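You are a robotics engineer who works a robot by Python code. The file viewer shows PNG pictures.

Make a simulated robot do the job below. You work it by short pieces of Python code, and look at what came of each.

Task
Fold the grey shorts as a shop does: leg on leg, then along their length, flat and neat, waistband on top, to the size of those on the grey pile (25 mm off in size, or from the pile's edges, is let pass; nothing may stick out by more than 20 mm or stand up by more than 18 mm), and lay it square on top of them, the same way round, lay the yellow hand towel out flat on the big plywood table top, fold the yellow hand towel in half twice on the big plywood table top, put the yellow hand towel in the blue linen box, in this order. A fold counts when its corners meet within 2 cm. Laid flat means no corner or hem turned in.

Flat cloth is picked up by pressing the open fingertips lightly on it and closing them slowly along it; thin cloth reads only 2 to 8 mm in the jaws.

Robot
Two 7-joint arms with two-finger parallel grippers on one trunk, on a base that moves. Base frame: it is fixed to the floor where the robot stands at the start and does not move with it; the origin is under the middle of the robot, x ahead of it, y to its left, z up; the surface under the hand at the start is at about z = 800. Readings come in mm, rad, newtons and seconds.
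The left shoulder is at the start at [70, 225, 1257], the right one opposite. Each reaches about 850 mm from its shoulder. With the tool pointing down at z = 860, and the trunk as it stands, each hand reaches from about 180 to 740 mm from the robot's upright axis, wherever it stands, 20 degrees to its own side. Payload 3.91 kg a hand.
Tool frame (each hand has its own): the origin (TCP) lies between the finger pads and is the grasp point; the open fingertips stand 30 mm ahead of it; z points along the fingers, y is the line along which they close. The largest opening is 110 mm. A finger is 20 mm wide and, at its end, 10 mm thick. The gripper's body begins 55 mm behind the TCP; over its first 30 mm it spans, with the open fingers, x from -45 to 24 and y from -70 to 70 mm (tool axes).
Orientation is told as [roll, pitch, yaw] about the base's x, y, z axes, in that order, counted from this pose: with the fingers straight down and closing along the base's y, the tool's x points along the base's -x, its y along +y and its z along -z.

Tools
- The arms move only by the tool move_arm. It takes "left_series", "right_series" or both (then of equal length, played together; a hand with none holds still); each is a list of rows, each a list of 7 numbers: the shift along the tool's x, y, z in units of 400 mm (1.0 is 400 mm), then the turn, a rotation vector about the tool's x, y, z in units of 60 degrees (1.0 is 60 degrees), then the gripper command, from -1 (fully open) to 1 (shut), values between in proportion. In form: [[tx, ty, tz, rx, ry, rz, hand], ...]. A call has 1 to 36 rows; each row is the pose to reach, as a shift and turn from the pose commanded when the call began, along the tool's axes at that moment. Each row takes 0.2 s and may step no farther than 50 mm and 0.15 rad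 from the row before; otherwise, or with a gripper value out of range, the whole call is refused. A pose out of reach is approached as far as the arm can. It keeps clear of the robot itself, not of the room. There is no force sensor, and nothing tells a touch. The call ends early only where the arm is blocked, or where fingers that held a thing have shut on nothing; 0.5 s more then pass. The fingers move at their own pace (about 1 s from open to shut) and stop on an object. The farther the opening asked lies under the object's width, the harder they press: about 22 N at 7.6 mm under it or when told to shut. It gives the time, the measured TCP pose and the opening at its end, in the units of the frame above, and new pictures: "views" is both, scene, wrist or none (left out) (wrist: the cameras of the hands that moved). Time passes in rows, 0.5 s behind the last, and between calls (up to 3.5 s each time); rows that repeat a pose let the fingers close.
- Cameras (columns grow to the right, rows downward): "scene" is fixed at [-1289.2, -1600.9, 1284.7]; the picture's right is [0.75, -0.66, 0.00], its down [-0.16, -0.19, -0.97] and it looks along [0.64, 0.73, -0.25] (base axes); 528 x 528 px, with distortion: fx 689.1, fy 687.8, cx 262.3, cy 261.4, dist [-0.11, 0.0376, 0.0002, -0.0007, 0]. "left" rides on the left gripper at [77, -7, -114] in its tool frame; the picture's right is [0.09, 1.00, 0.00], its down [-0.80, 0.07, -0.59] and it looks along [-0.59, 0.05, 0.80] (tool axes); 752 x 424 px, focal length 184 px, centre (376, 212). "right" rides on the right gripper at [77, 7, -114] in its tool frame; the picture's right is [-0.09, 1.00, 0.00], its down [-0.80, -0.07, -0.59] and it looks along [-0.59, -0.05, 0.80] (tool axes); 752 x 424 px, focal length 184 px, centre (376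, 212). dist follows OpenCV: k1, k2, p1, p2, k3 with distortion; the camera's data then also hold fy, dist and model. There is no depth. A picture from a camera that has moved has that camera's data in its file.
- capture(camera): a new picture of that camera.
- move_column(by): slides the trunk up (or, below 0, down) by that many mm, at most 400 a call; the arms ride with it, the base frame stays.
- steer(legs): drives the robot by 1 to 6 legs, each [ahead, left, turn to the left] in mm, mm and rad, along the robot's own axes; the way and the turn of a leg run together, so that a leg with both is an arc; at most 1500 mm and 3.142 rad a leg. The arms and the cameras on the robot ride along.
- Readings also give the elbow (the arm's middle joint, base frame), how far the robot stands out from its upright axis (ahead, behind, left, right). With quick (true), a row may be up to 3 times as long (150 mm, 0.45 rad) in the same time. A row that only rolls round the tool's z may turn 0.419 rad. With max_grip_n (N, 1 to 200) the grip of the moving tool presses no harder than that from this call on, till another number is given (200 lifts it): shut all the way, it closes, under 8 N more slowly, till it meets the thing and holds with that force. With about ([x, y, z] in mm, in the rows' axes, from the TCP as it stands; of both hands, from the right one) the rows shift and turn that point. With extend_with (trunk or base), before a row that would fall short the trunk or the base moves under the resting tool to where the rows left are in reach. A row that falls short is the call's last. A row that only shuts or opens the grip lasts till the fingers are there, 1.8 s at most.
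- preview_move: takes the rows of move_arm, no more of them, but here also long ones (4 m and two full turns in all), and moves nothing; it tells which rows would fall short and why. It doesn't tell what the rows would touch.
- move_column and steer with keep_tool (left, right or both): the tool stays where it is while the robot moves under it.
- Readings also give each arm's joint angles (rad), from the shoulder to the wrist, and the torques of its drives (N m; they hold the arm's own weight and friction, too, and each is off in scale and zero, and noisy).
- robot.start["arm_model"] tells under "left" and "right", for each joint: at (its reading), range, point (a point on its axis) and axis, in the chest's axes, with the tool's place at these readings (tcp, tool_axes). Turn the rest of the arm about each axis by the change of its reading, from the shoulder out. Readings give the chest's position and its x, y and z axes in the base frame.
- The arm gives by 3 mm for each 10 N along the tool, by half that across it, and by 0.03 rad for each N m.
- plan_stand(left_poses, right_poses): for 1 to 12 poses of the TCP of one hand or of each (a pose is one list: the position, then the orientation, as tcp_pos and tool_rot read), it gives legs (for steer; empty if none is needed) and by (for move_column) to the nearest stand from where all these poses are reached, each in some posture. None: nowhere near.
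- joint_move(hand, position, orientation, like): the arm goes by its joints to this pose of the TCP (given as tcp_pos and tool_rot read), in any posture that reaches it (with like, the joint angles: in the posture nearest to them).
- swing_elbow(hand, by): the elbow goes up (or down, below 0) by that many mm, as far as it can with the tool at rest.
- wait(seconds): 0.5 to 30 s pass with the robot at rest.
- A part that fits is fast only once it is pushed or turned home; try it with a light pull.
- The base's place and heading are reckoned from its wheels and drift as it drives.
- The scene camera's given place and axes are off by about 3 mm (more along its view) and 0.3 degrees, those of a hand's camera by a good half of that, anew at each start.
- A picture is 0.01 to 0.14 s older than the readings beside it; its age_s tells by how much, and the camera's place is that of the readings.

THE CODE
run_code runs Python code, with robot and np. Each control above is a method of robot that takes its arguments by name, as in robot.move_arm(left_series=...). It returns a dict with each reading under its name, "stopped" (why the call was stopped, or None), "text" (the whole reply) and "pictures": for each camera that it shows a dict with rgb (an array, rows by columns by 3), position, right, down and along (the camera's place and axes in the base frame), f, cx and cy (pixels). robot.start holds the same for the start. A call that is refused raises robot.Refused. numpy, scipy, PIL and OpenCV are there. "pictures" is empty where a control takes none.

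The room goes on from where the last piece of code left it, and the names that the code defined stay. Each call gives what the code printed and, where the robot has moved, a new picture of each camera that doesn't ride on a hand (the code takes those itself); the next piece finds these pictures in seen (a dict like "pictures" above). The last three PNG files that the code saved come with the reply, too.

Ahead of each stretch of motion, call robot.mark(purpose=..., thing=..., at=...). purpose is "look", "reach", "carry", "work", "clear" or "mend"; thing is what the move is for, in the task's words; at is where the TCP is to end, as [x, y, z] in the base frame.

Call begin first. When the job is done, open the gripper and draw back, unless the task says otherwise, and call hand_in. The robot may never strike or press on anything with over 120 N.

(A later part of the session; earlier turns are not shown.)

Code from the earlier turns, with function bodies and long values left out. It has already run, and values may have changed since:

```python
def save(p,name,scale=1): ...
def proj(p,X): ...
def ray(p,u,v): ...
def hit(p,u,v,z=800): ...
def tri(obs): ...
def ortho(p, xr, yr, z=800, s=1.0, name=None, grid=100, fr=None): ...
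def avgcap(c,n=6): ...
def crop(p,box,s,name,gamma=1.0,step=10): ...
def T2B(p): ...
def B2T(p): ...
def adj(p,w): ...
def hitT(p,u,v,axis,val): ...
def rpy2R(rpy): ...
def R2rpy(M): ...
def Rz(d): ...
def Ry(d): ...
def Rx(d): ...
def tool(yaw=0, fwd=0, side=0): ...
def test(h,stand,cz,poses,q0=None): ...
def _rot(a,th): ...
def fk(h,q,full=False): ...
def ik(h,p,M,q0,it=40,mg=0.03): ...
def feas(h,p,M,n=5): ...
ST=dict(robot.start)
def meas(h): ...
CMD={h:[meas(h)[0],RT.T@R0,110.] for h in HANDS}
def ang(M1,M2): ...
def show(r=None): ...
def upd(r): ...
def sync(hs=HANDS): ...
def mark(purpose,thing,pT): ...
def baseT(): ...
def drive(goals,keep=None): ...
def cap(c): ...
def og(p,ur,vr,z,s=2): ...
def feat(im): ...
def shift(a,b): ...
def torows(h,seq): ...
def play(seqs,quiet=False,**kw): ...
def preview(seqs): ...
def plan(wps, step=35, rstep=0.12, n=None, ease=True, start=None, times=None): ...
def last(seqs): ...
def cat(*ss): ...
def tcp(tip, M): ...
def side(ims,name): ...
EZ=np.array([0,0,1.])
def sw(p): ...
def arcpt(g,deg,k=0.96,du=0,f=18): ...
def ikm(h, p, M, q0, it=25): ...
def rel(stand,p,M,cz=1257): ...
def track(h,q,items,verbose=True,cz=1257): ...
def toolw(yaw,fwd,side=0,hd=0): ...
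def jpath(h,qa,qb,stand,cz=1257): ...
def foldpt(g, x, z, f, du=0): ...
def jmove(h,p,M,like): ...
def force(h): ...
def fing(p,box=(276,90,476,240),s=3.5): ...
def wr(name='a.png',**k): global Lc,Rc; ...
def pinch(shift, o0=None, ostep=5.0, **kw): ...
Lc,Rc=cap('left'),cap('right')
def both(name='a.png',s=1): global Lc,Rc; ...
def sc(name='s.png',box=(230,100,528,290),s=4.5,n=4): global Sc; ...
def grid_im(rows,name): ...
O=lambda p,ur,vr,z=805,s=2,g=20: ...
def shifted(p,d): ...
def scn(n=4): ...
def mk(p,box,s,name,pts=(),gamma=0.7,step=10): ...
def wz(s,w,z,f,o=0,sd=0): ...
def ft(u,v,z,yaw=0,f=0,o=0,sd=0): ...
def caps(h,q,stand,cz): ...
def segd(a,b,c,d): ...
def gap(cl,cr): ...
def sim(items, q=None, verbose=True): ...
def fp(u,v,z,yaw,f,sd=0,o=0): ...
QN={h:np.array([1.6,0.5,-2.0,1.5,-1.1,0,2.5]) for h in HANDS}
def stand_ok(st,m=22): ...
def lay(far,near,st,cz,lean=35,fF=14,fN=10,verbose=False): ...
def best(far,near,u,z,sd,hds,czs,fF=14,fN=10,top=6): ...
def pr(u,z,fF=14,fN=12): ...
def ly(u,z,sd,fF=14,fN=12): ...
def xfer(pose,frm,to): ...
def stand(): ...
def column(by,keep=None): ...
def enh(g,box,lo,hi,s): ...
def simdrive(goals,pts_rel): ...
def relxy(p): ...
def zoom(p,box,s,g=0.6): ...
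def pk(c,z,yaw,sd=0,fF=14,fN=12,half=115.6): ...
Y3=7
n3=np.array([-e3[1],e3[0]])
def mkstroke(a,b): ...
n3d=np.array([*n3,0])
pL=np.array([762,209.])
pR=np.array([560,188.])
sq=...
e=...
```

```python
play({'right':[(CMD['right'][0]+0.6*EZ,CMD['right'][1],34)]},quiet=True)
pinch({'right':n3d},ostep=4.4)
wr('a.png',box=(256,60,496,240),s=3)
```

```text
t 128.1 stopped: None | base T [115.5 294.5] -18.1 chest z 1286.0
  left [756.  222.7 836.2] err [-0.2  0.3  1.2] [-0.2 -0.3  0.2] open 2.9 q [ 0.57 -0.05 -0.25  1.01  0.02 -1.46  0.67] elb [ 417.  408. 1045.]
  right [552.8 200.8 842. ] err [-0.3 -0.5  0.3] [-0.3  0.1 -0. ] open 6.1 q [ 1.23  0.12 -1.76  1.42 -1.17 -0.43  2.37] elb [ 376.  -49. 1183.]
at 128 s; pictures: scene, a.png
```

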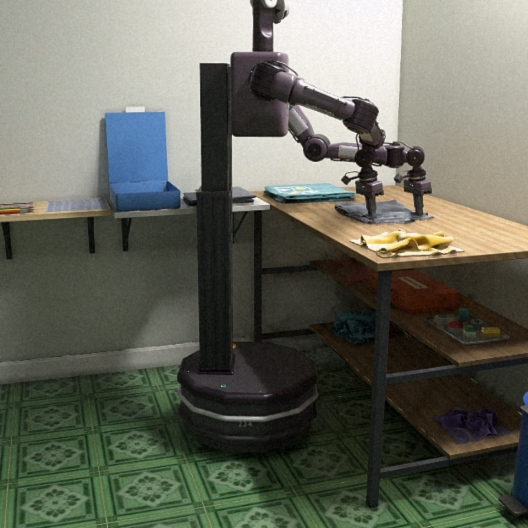

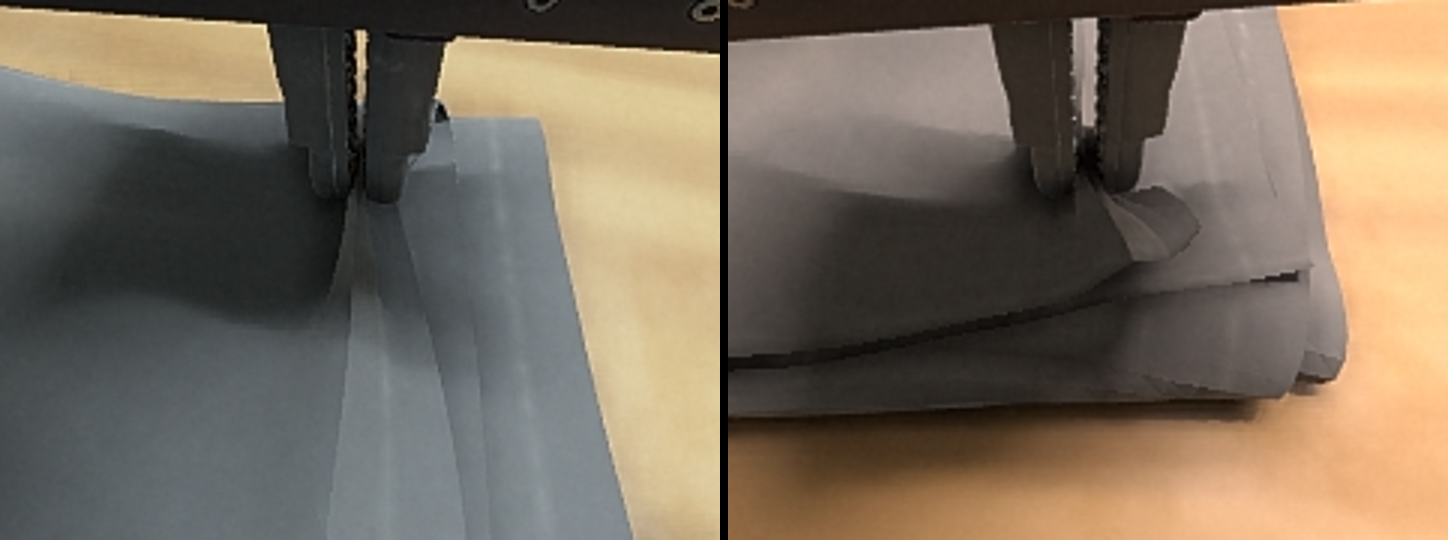

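```python
qL,qR=CMD['left'][0].copy(),CMD['right'][0].copy()
mark('mend','grey shorts',qR+14*EZ-18*n3d)
sq=plan({'left':[(qL+9*EZ-2*n3d,CMD['left'][1],0),(qL+10*EZ-27*n3d,CMD['left'][1],0)],'right':[(qR+14*EZ-1*n3d,CMD['right'][1],0),(qR+15*EZ-17*n3d,CMD['right'][1],0)]},times=[2,5],n=8)
play(sq)
both('b.png'); Sx=scn(); mk(Sx,(300,150,470,250),8,'s.png',[],0.6)
grid_im([[O(Rc,(420,860),(0,480),822,1.5,20),O(Lc,(420,860),(0,480),807,1.5,20)]],'c.png')
```

```text
t 130.9 stopped: None | base T [115.5 294.5] -18.1 chest z 1285.9
  left [760.2 194.9 843.6] err [ 0.7 -0.7 -1.4] [-0.1 -0.1  0.1] open 2.8 q [ 0.64 -0.1  -0.28  0.91  0.04 -1.44  0.69] elb [ 428.  390. 1059.]
  right [554.9 184.9 856.1] err [-0.3  0.5 -0.6] [-0.2  0.1 -0. ] open 6.1 q [ 1.27  0.18 -1.75  1.47 -1.18 -0.4   2.38] elb [ 375.  -64. 1194.]
at 131 s; pictures: scene, b.png, s.png, c.png
```

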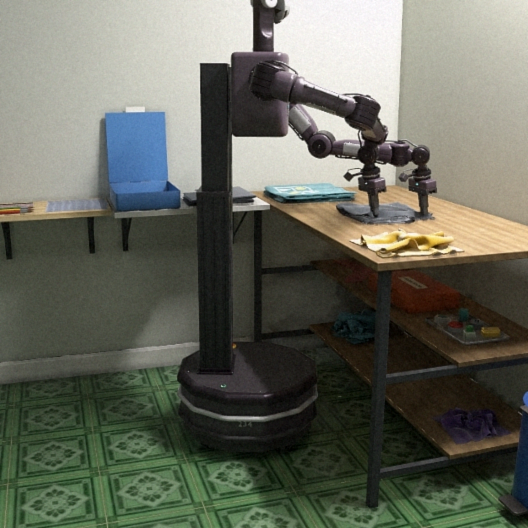

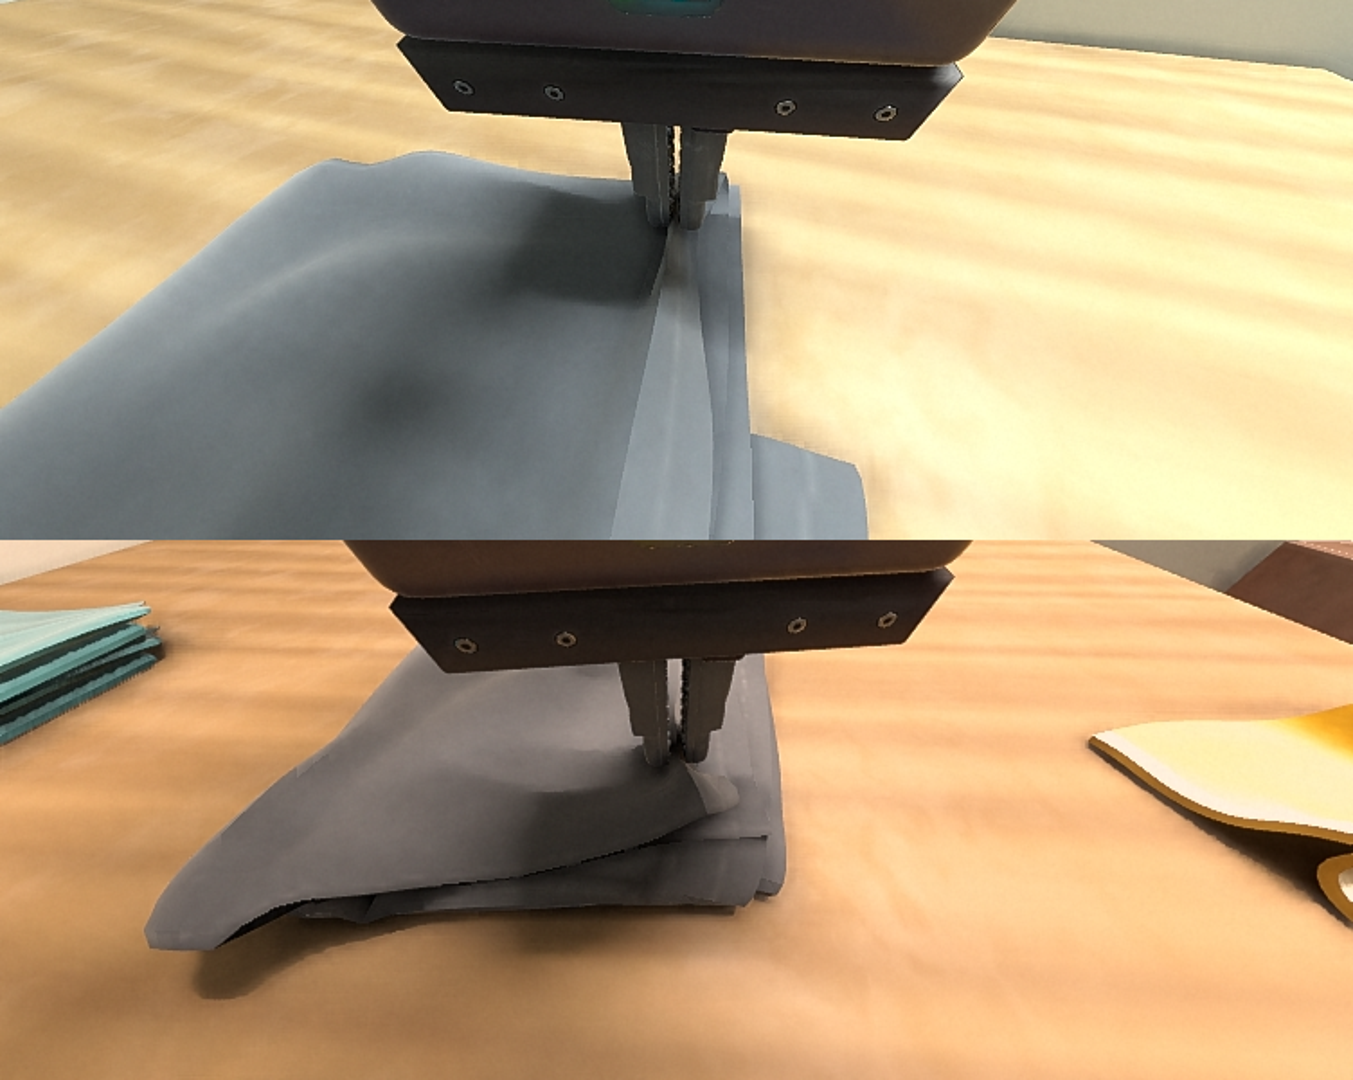

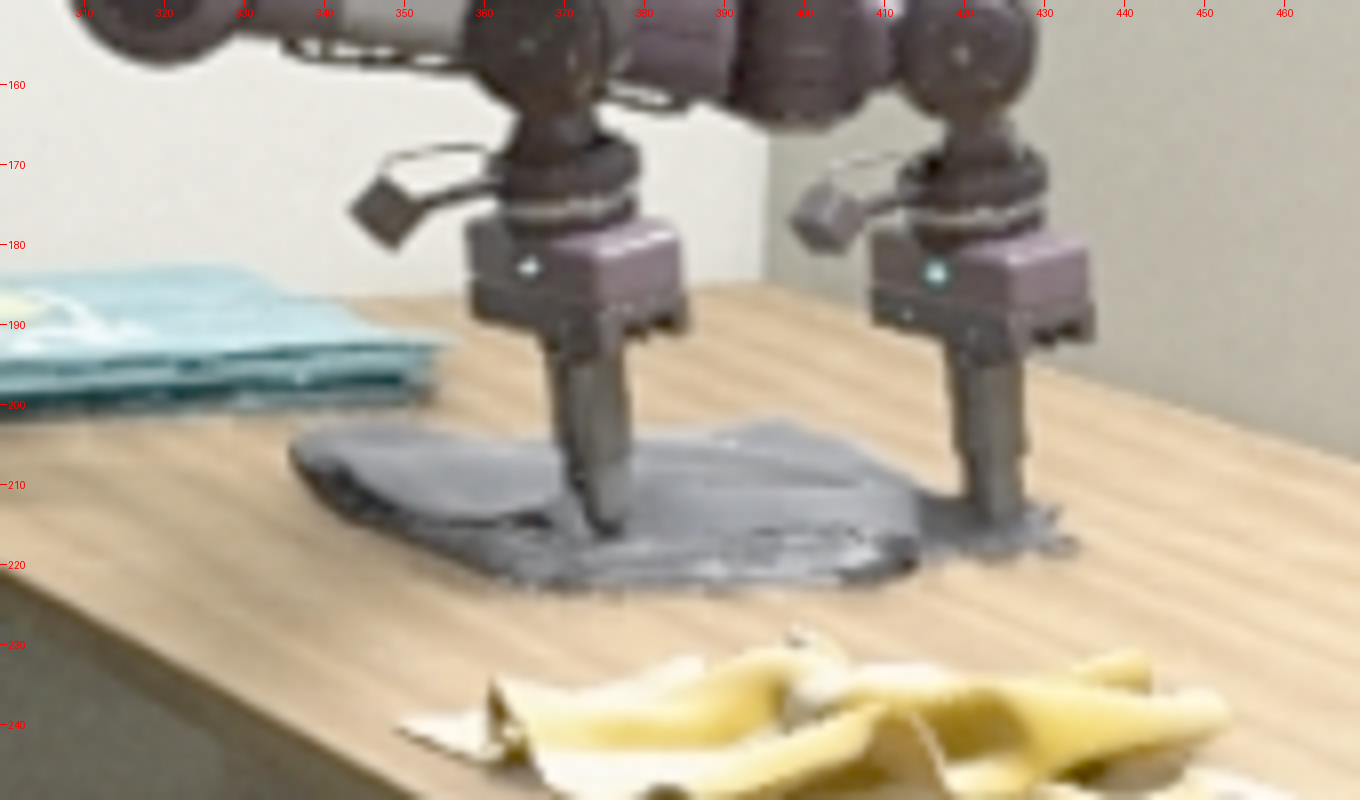

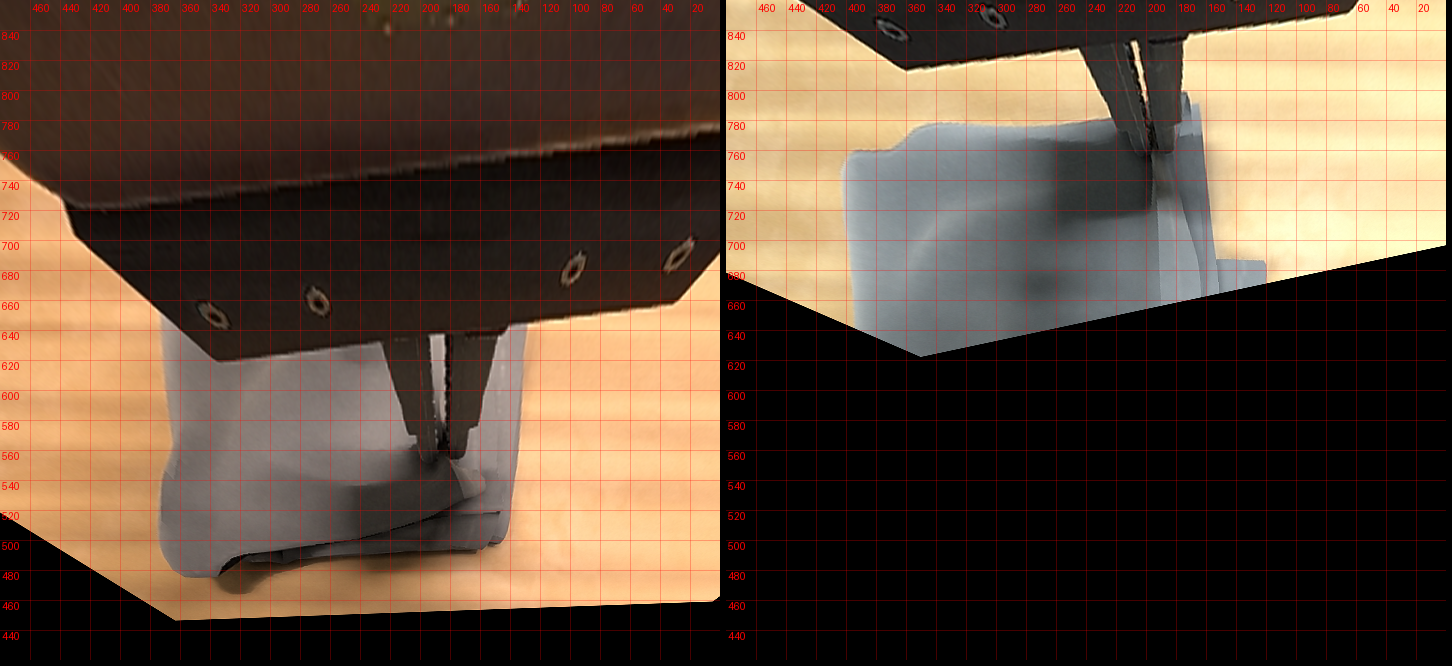

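```python
def unpinch(shift,o1,n=6,**kw):
    sq={}
    for h,d in shift.items():
        p,M,o=CMD[h]; o0=ST[h+'_opening']; os_=list(np.linspace(o0,o1,n+1)[1:])+[o1]; os_=[max(x,13) for x in os_]; lag=[o0]+os_[:-1]
        sq[h]=[(p+np.array(d)*(0.5*(a+b)-o0)/2,M,a) for a,b in zip(os_,lag)]
    return sq
sq=plan({'left':[(qL+8*EZ-31*n3d,CMD['left'][1],0),(qL+0.5*EZ-32*n3d,CMD['left'][1],0)],'right':[(qR+12*EZ-19*n3d,CMD['right'][1],0),(qR+2*EZ-20*n3d,CMD['right'][1],0)]},times=[2,2],n=4)
play(sq)
play(unpinch({'left':-n3d,'right':-n3d},34))
wr('a.png',box=(256,60,496,240),s=3)
```

```text
t 132.1 stopped: None | base T [115.5 294.5] -18.1 chest z 1286.1
  left [761.2 190.5 836.4] err [ 1.1 -0.2  0.9] [-0.1 -0.2  0.1] open 2.9 q [ 0.66 -0.11 -0.28  0.85  0.04 -1.41  0.69] elb [ 431.  386. 1064.]
  right [554.8 182.  844. ] err [-0.8  0.6  0.3] [-0.2 -0.  -0. ] open 6.2 q [ 1.25  0.18 -1.77  1.45 -1.15 -0.41  2.35] elb [ 372.  -64. 1188.]
t 133.7 stopped: None | base T [115.5 294.5] -18.1 chest z 1286.0
  left [763.1 175.4 836. ] err [1.2 0.2 0.5] [ 0.  -0.1  0. ] open 33.6 q [ 0.71 -0.14 -0.29  0.77  0.05 -1.38  0.7 ] elb [ 438.  375. 1075.]
  right [556.7 168.3 843.1] err [-0.6  0.7 -0.6] [-0.   0.  -0.1] open 33.7 q [ 1.25  0.21 -1.77  1.46 -1.14 -0.4   2.32] elb [ 367.  -73. 1189.]
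at 134 s; pictures: scene, a.png
```

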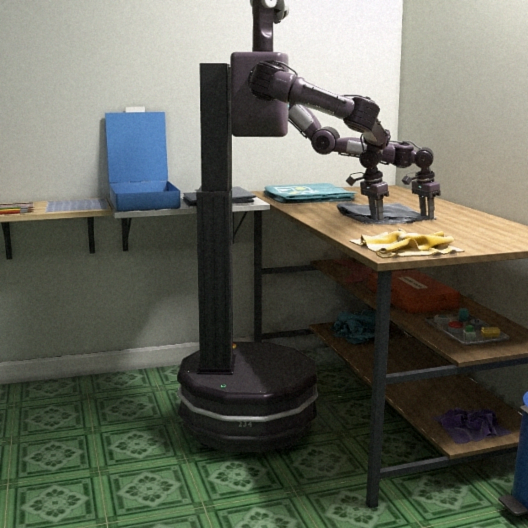

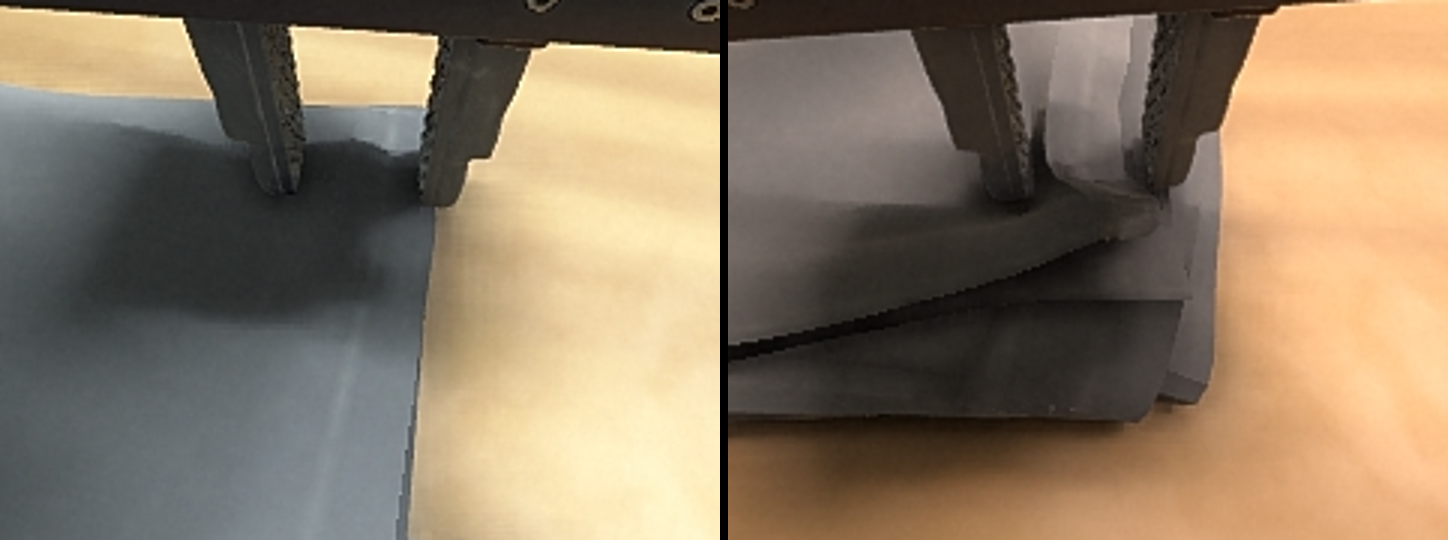

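```python
mark('reach','grey shorts',ft(500,290,900,Y3,12,50)[0])
sq=plan({'left':[(CMD['left'][0]+25*EZ,CMD['left'][1],34),ft(725,300,905,Y3,8,50)],'right':[(CMD['right'][0]+25*EZ,CMD['right'][1],34),ft(505,272,905,Y3,10,50)]},step=35)
preview(sq); play(sq)
both('b.png'); Sx=scn(); mk(Sx,(300,170,470,250),8,'s.png',[],0.6)
grid_im([[O(Rc,(420,860),(40,480),822,1.6,20),O(Lc,(420,860),(40,480),812,1.6,20)]],'c.png')
```

```text
preview: every row is in reach
t 136.3 stopped: None | base T [115.5 294.5] -18.1 chest z 1282.9
  left [722.2 300.8 934.8] err [ 1.3  1.3 -1.3] [ 0.3  0.  -0.2] open 49.7 q [ 0.4   0.03 -0.13  1.55 -0.   -1.82  0.56] elb [ 384.  447. 1014.]
  right [499.6 272.4 935.4] err [-0.2  1.  -0.9] [ 0.  -0.1  0. ] open 49.6 q [ 1.51 -0.04 -1.8   1.69 -1.3  -0.26  2.85] elb [ 407.   -7. 1262.]
at 136 s; pictures: scene, b.png, s.png, c.png
```

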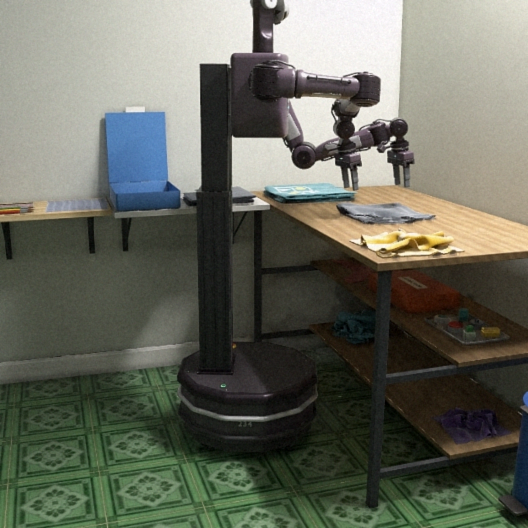

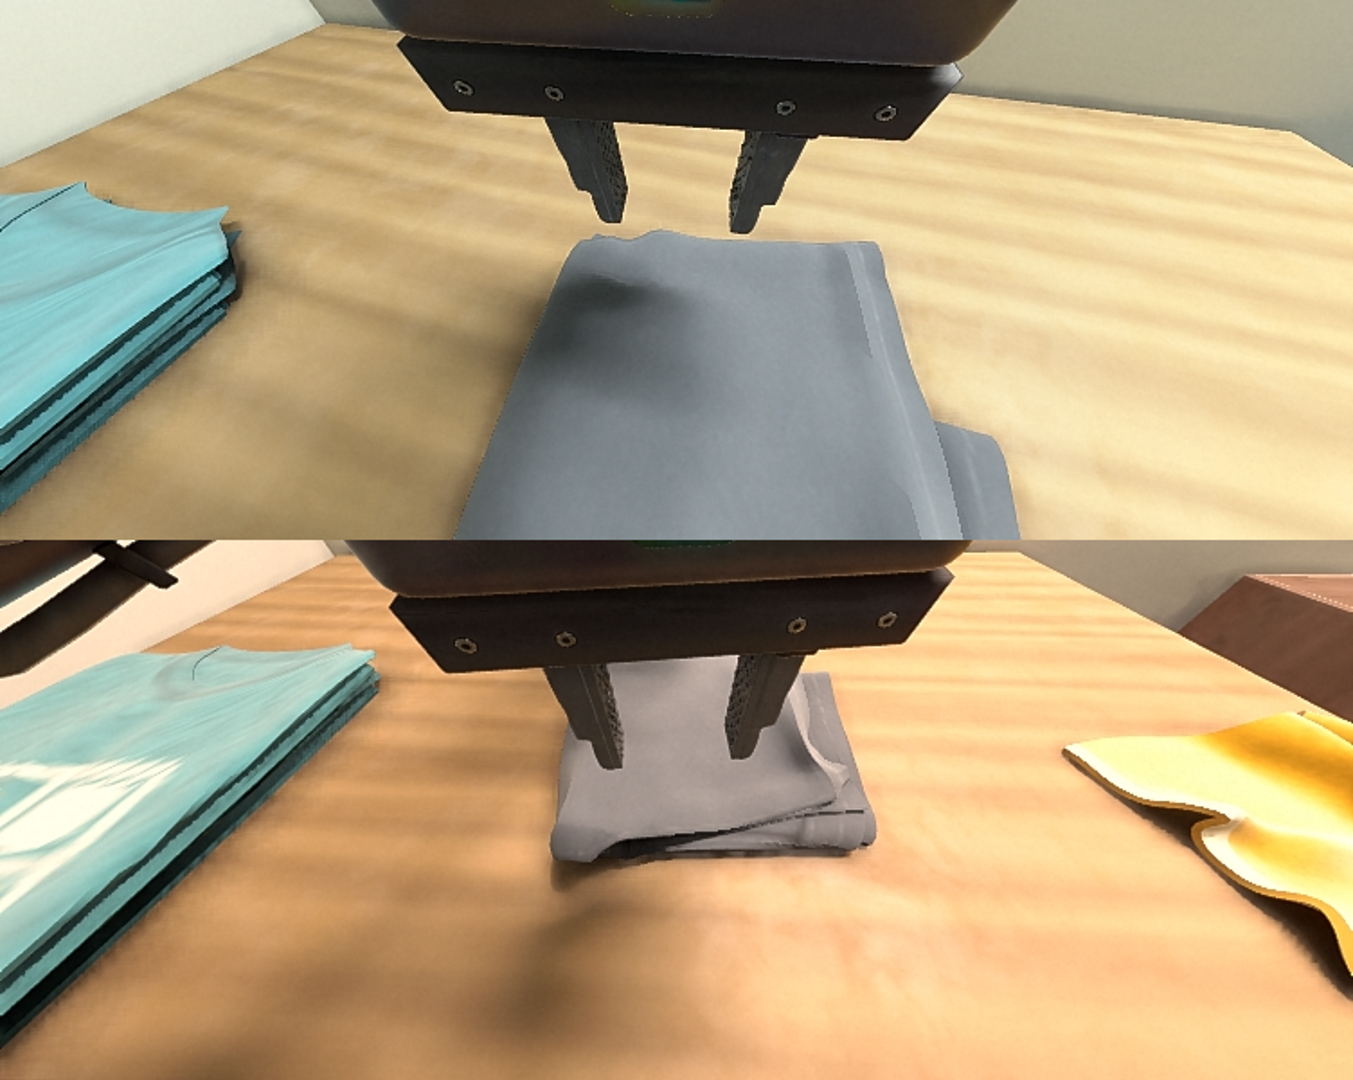

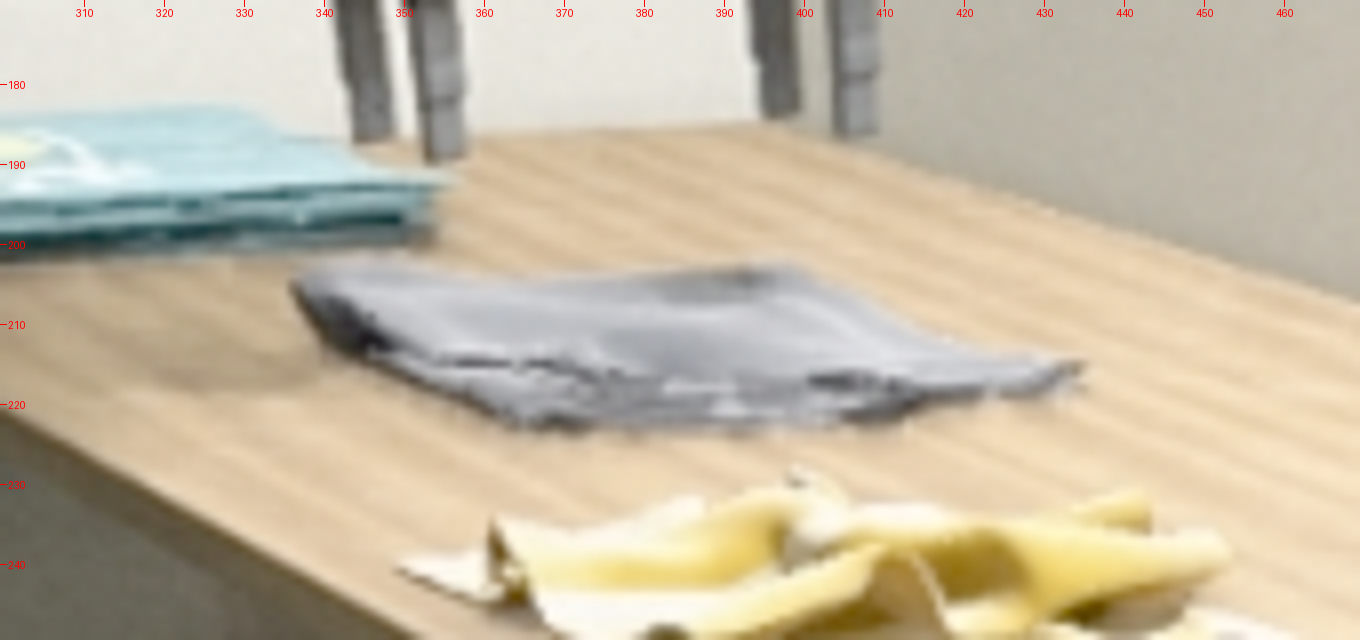

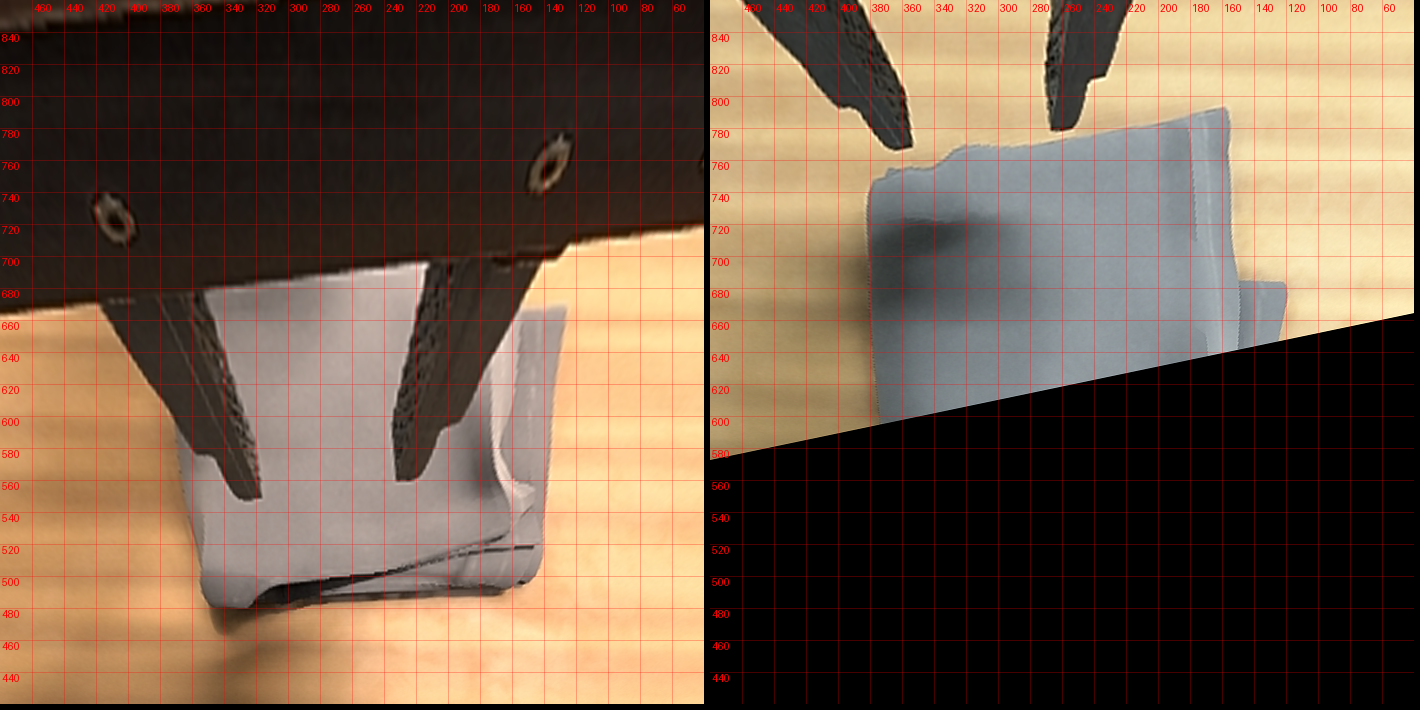

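```python
R6,L6=avgcap('right',3),avgcap('left',3)
zoom(R6,(240,90,470,230),6.2,0.8).save('a.png')
S6=scn(12); mk(S6,(325,192,440,230),12,'s.png',[],0.55,5)
print(R6['position'],B2T(R6['position']),B2T(L6['position']))
```

```text
[ 476.    88.5 1034.9] [ 403.58060537  267.45269669 1034.9       ] [ 632.25024734  282.06244829 1037.        ]
at 136 s; pictures: a.png, s.png
```

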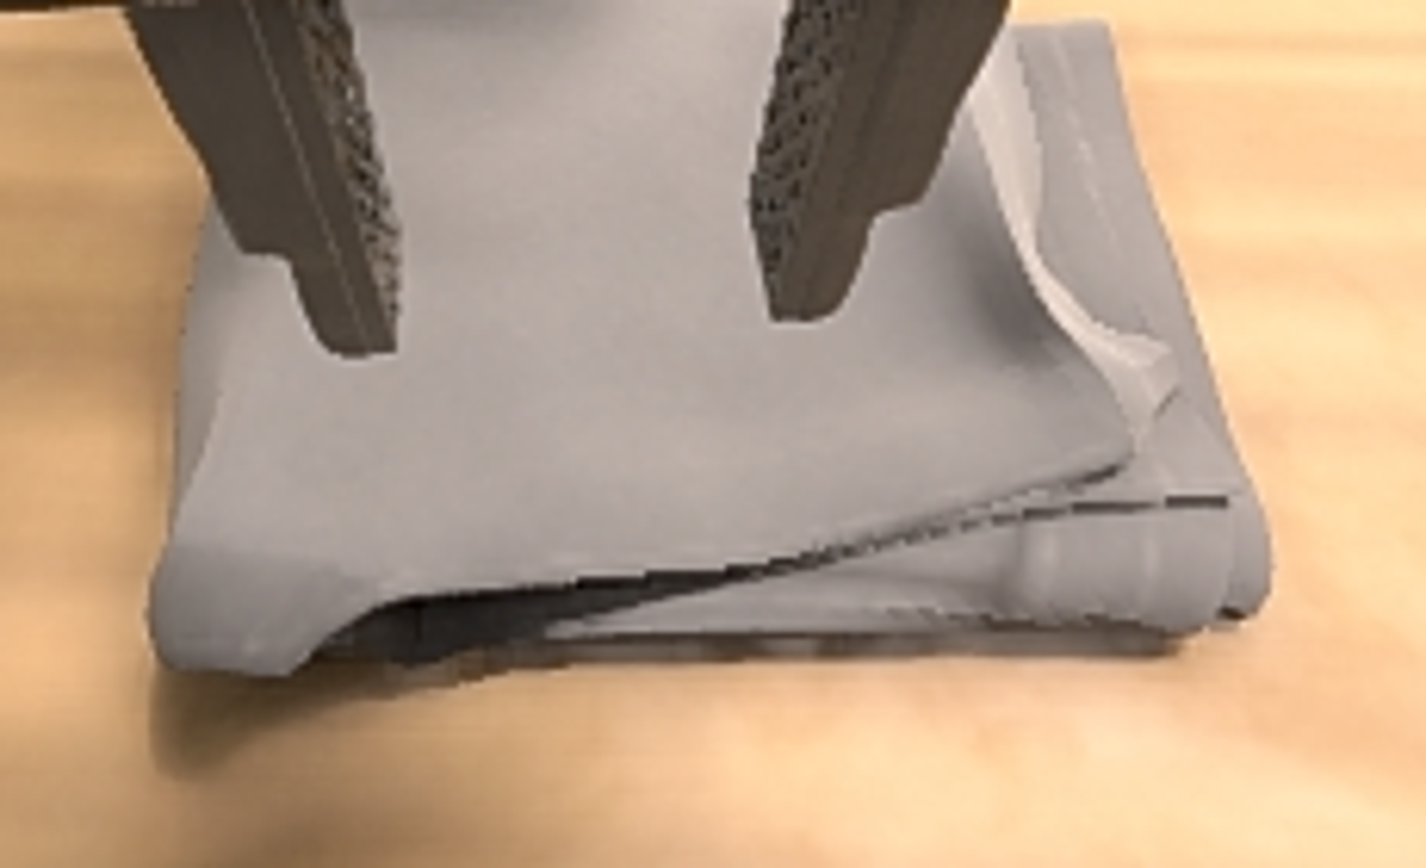

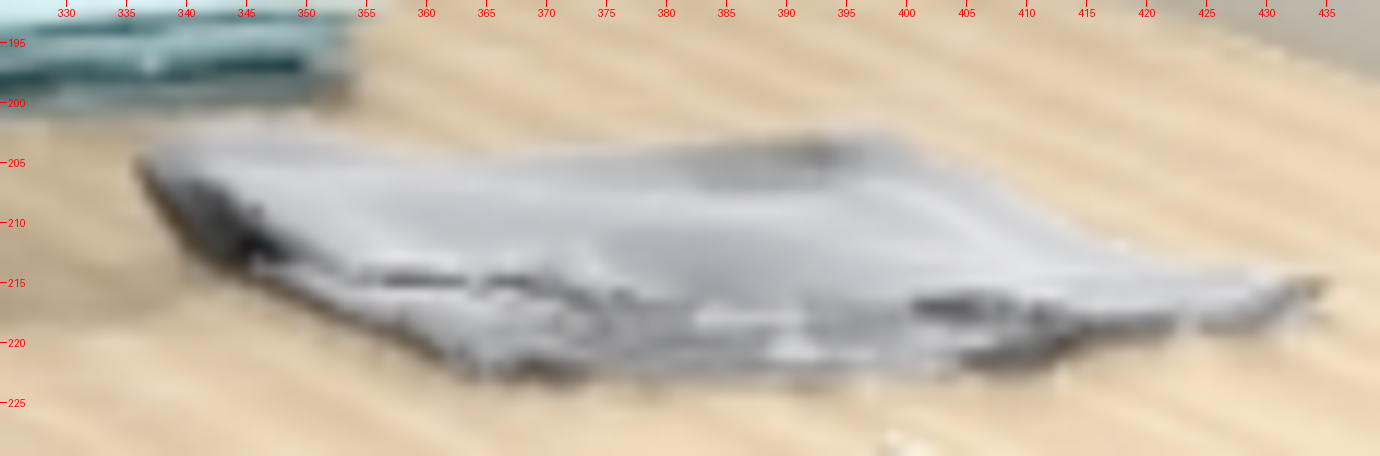

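```python
a0=np.array([551,173.])
mark('mend','grey shorts',ft(*(a0-14*n3),811,Y3,4,0)[0])
sq=plan({'right':[ft(*(a0+4*n3),850,Y3,4,0),ft(*(a0+2*n3),830,Y3,4,0),ft(*(a0-2*n3),811.5,Y3,4,0),ft(*(a0-14*n3),811,Y3,4,0)]},times=[4,1.5,2,3],n=11)
preview(sq); play(sq); wr('a.png',box=(256,60,496,240),s=3)
```

```text
preview: every row is in reach
t 138.8 stopped: None | base T [115.5 294.5] -18.1 chest z 1286.5
  left [721.8 300.5 935. ] err [ 0.9  1.  -1.1] [ 0.3  0.  -0.2] open 49.7 q [ 0.39  0.03 -0.13  1.55 -0.   -1.81  0.56] elb [ 382.  448. 1017.]
  right [550.8 160.9 841.9] err [0.2 2.1 0.3] [0.1 0.1 0.2] open 0.0 q [ 1.39  0.14 -1.94  1.41 -1.1  -0.17  2.4 ] elb [ 384.  -58. 1225.]
at 139 s; pictures: scene, a.png
```

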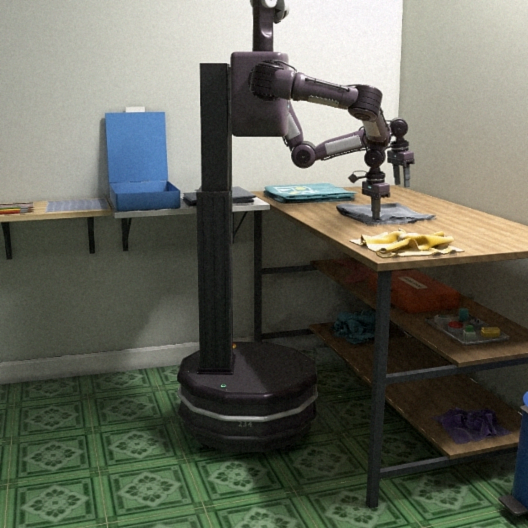

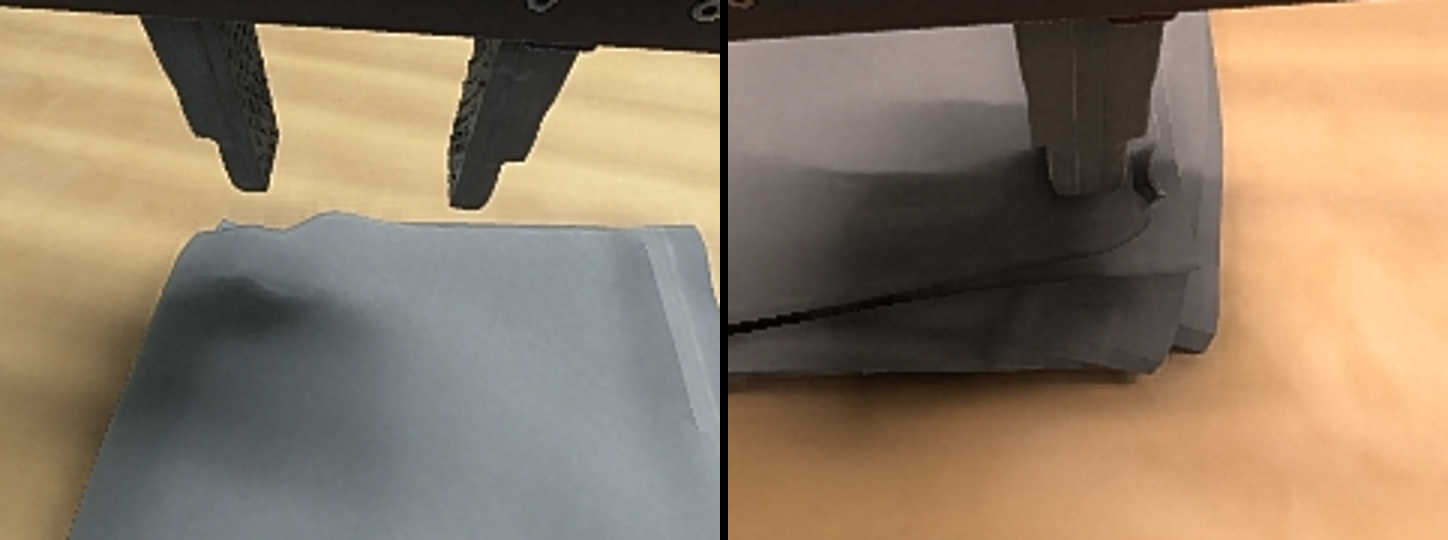

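```python
mark('reach','grey shorts',ft(505,250,880,Y3,10,50)[0])
sq=plan({'right':[(CMD['right'][0]+25*EZ,CMD['right'][1],0),ft(510,235,885,Y3,10,56)]},step=35)
play(sq)
R7=avgcap('right',3); zoom(R7,(240,90,500,230),5.6,0.8).save('a.png')
S6=scn(12); mk(S6,(325,192,440,230),12,'s.png',[],0.55,5)
```

```text
t 140.4 stopped: None | base T [115.5 294.5] -18.1 chest z 1286.1
  left [722.2 300.3 934.8] err [ 1.3  0.8 -1.3] [ 0.3  0.  -0.2] open 49.7 q [ 0.39  0.03 -0.13  1.55 -0.   -1.81  0.56] elb [ 382.  448. 1017.]
  right [504.7 234.9 915. ] err [-0.1  0.5 -1.3] [0.1 0.3 0. ] open 56.0 q [ 1.47  0.08 -1.83  1.71 -1.25 -0.3   2.74] elb [ 396.  -40. 1251.]
at 140 s; pictures: scene, a.png, s.png
```

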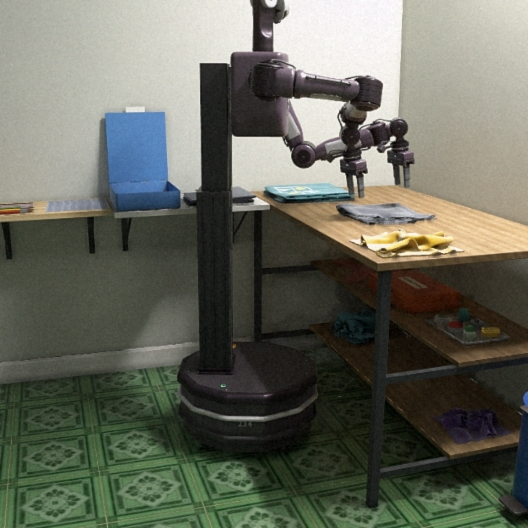

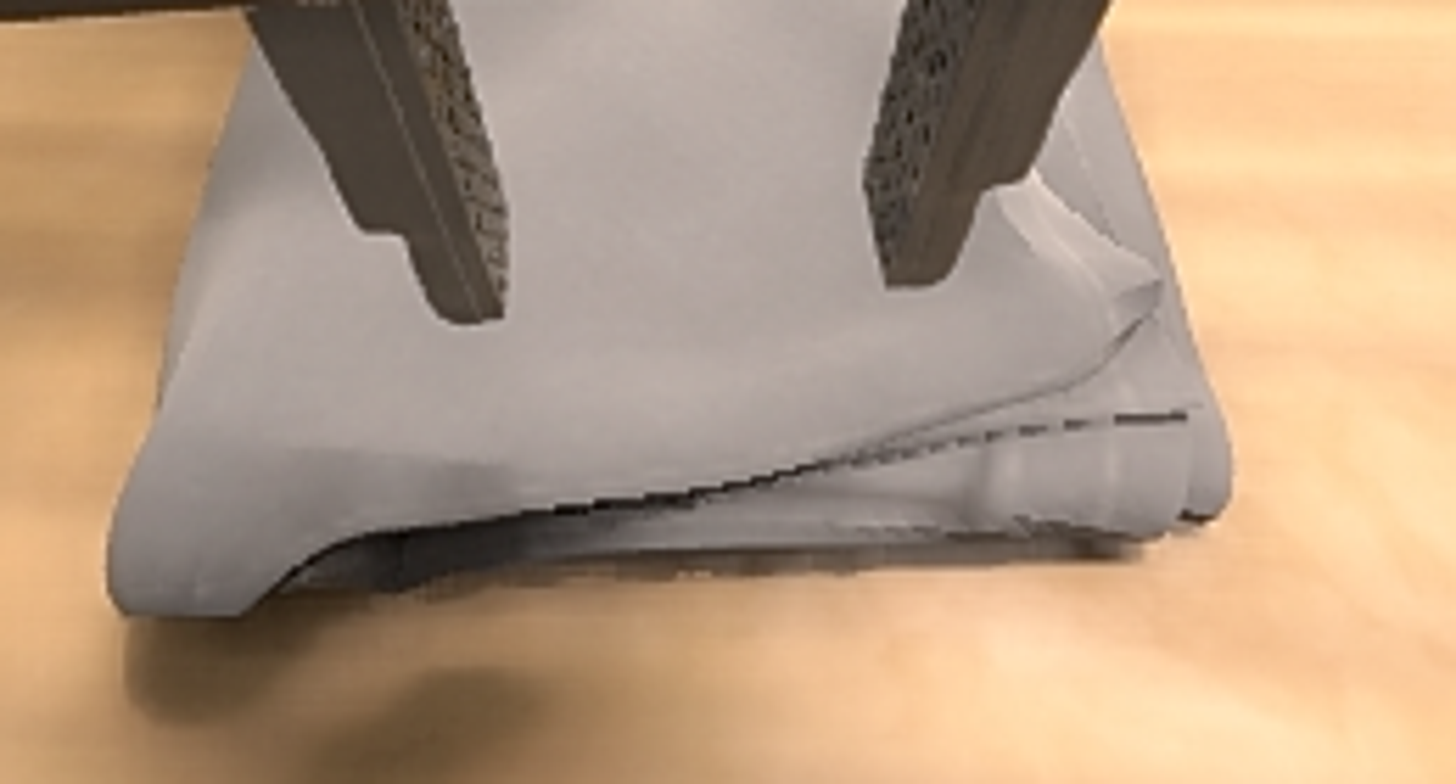

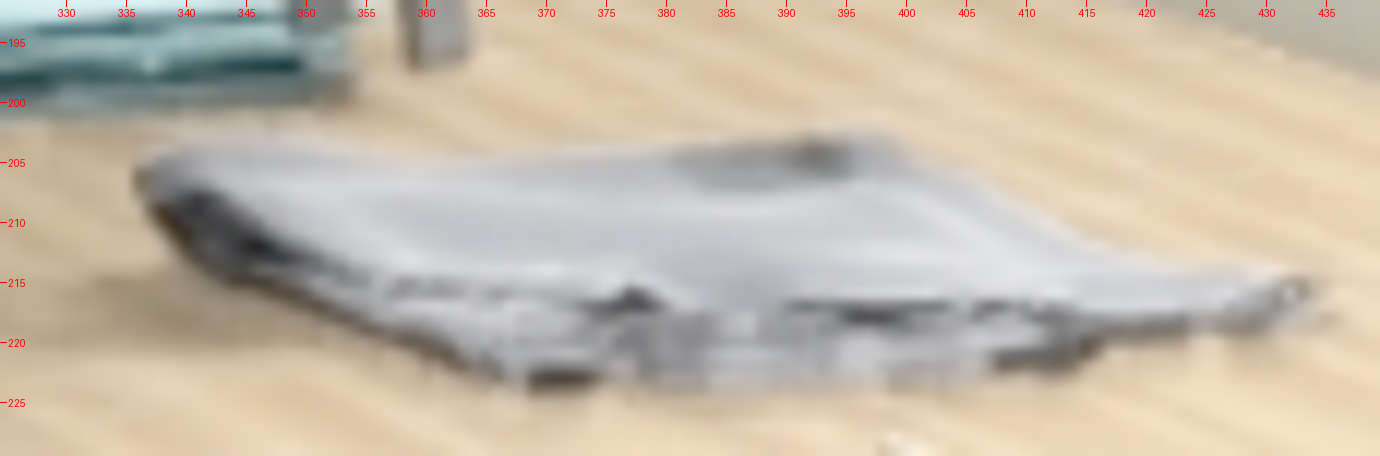

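```python
L7=avgcap('left',3)
grid_im([[O(R7,(460,680),(100,400),824,2.6,20),O(L7,(600,820),(100,400),812,2.6,20)]],'c.png')
u1=(500-1160/5.6,230-285/5.6); print(u1)
for z in (820,825,830): print(z,B2T(hit(R7,*u1,z)).round(0),B2T(hit(R7,500-1200/5.6,230-408/5.6,z)).round(0))
print(hitT(S6,377,216.5,1,142),hitT(S6,336,206,1,345),hitT(S6,345,202.5,1,360),hitT(S6,396,202,1,372))
```

```text
(292.85714285714283, 179.10714285714286)
820 [554. 132. 820.] [523. 132. 820.]
825 [550. 134. 825.] [520. 135. 825.]
830 [546. 137. 830.] [517. 137. 830.]
[533.4845565  142.         828.97777442] [468.38780333 345.         834.59427744] [511.23914791 360.         842.8718187 ] [731.85111263 372.         831.07719623]
at 140 s; pictures: c.png
```

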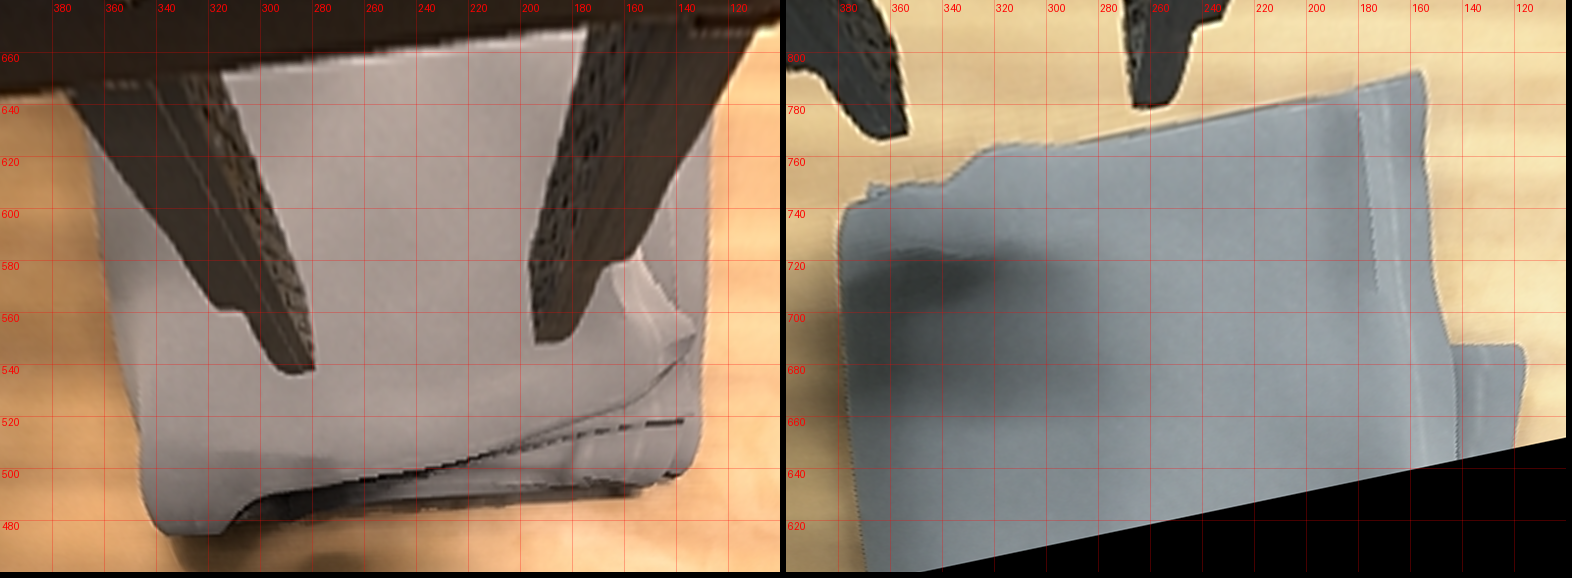

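```python
for stn in ((105,385,-18),(110,420,-18),(130,400,-24)):
  for sd in (-20,-30):
    it=[(stn,1286,{'left':fp(718,355,812,Y3,12,sd),'right':fp(505,325,812,Y3,10,sd)}),(stn,1286,{'left':fp(725,300,900,Y3,12,-10),'right':fp(512,270,900,Y3,10,-10)}),(stn,1286,{'left':fp(745,260,1010,Y3,14,0),'right':fp(532,230,1010,Y3,12,0)})]
    print(stn,sd,stand_ok(stn)); sim(it,{'left':QN['left'],'right':ST['right_joint angles']})
```

```text
(105, 385, -18) -20 True
   l [ 1.1  0.7 -1.6  1.3 -0.8 -0.2  2.5] 0.46 r [ 1.3 -0.3 -2.1  1.2 -1.4 -0.4  2.8] 0.09 gap 54 wall 249
   l [ 1.3  0.4 -1.5  1.2 -1.2 -0.3  2.7] 0.27 r [ 1.7  0.  -2.   1.7 -1.2 -0.2  2.8] 0.22 gap 54 wall 327
   l [ 1.7  0.1 -1.9  0.9 -1.3  0.1  2.9] 0.14 r [ 2.   0.3 -2.   1.9 -1.1  0.1  2.7] 0.31 gap 53 wall 344
(105, 385, -18) -30 True
   l [ 1.1  0.8 -1.5  1.4 -0.6 -0.1  2.5] 0.52 r [ 1.3 -0.4 -2.1  1.1 -1.5 -0.4  2.8] -0.18 gap 58 wall 219
   l [ 1.3  0.4 -1.5  1.2 -1.2 -0.3  2.7] 0.27 r [ 1.7  0.  -2.   1.7 -1.2 -0.2  2.8] 0.22 gap 54 wall 327
   l [ 1.7  0.1 -1.9  0.9 -1.3  0.1  2.9] 0.14 r [ 2.   0.3 -2.   1.9 -1.1  0.1  2.7] 0.31 gap 53 wall 344
(110, 420, -18) -20 True
   l [ 1.1  0.6 -1.6  1.3 -0.8 -0.3  2.6] 0.43 r [ 1.4 -0.2 -2.1  1.4 -1.3 -0.3  2.8] 0.16 gap 54 wall 240
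   l [ 1.3  0.3 -1.5  1.1 -1.2 -0.3  2.7] 0.25 r [ 1.7  0.1 -2.1  1.8 -1.2 -0.2  2.7] 0.25 gap 54 wall 309
   l [ 1.7 -0.1 -1.9  0.7 -1.4  0.1  2.8] 0.11 r [ 2.   0.4 -2.   1.9 -1.1  0.1  2.6] 0.38 gap 53 wall 309
(110, 420, -18) -30 True
   l [ 1.1  0.7 -1.5  1.3 -0.6 -0.2  2.5] 0.5 r [ 1.4 -0.4 -2.2  1.2 -1.5 -0.3  2.8] 0.0 gap 54 wall 206
   l [ 1.3  0.3 -1.5  1.1 -1.2 -0.3  2.7] 0.25 r [ 1.7  0.1 -2.1  1.8 -1.2 -0.2  2.8] 0.25 gap 54 wall 309
   l [ 1.7 -0.1 -1.9  0.7 -1.4  0.1  2.8] 0.11 r [ 2.   0.4 -2.   1.9 -1.1  0.1  2.6] 0.38 gap 53 wall 309
(130, 400, -24) -20 True
   l [ 1.1  0.8 -1.6  1.5 -0.8 -0.3  2.6] 0.36 r [ 1.3 -0.3 -2.1  1.3 -1.4 -0.4  2.7] 0.05 gap 54 wall 230
   l [ 1.2  0.6 -1.4  1.4 -1.3 -0.4  2.8] 0.19 r [ 1.7 -0.  -2.   1.7 -1.2 -0.2  2.8] 0.24 gap 54 wall 307
   l [ 1.7  0.3 -1.8  1.1 -1.4 -0.   3. ] 0.03 r [ 2.   0.3 -2.   1.9 -1.1  0.1  2.7] 0.35 gap 53 wall 344
(130, 400, -24) -30 True
   l [ 1.   0.9 -1.6  1.6 -0.5 -0.2  2.6] 0.44 r [ 1.3 -0.4 -2.1  1.2 -1.5 -0.5  2.7] -0.25 gap 59 wall 200
   l [ 1.2  0.6 -1.4  1.4 -1.3 -0.4  2.8] 0.19 r [ 1.7 -0.  -2.   1.7 -1.2 -0.2  2.8] 0.24 gap 54 wall 307
   l [ 1.7  0.3 -1.8  1.1 -1.4 -0.   3. ] 0.03 r [ 2.   0.3 -2.   1.9 -1.1  0.1  2.7] 0.35 gap 53 wall 344
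at 140 s; pictures: none, as the robot has not moved
```

```python
mark('reach','grey shorts',[505,335,915])
r=robot.swing_elbow(hand='left',by=230); upd(r); show()
drive([(108,395,-18)])
Lc,Rc=cap('left'),cap('right')
grid_im([[O(Rc,(440,820),(100,460),826,1.9,20),O(Lc,(440,820),(100,460),820,1.9,20)]],'c.png')
```

```text
t 142.3 stopped: None | base T [115.5 294.5] -18.1 chest z 1285.2
  left [721.9 300.2 934.9] err [ 1.   0.7 -1.2] [ 0.2 -0.1 -0.1] open 49.7 q [ 0.53 -0.2   0.32  1.38 -1.24 -1.95  1.42] elb [ 396.  382. 1041.]
  right [504.4 234.9 915.5] err [-0.4  0.5 -0.8] [0.1 0.3 0. ] open 56.0 q [ 1.48  0.08 -1.84  1.72 -1.24 -0.28  2.75] elb [ 397.  -40. 1255.]
[[-38.28352086741749, 93.17918829748476, 0.0024150066823248606]]
t 144.1 stopped: None | base T [109.2 389.3] -17.9 chest z 1285.2
  left [713.4 402.9 934.7] err [ 1.   0.7 -1.2] [ 0.2 -0.1 -0.1] open 49.7 q [ 0.53 -0.2   0.32  1.38 -1.24 -1.95  1.42] elb [ 388.  484. 1041.]
  right [496.4 336.7 915.7] err [-0.4  0.5 -0.8] [0.1 0.3 0. ] open 56.0 q [ 1.49  0.07 -1.84  1.72 -1.24 -0.29  2.76] elb [ 391.   63. 1255.]
at 144 s; pictures: scene, c.png
```

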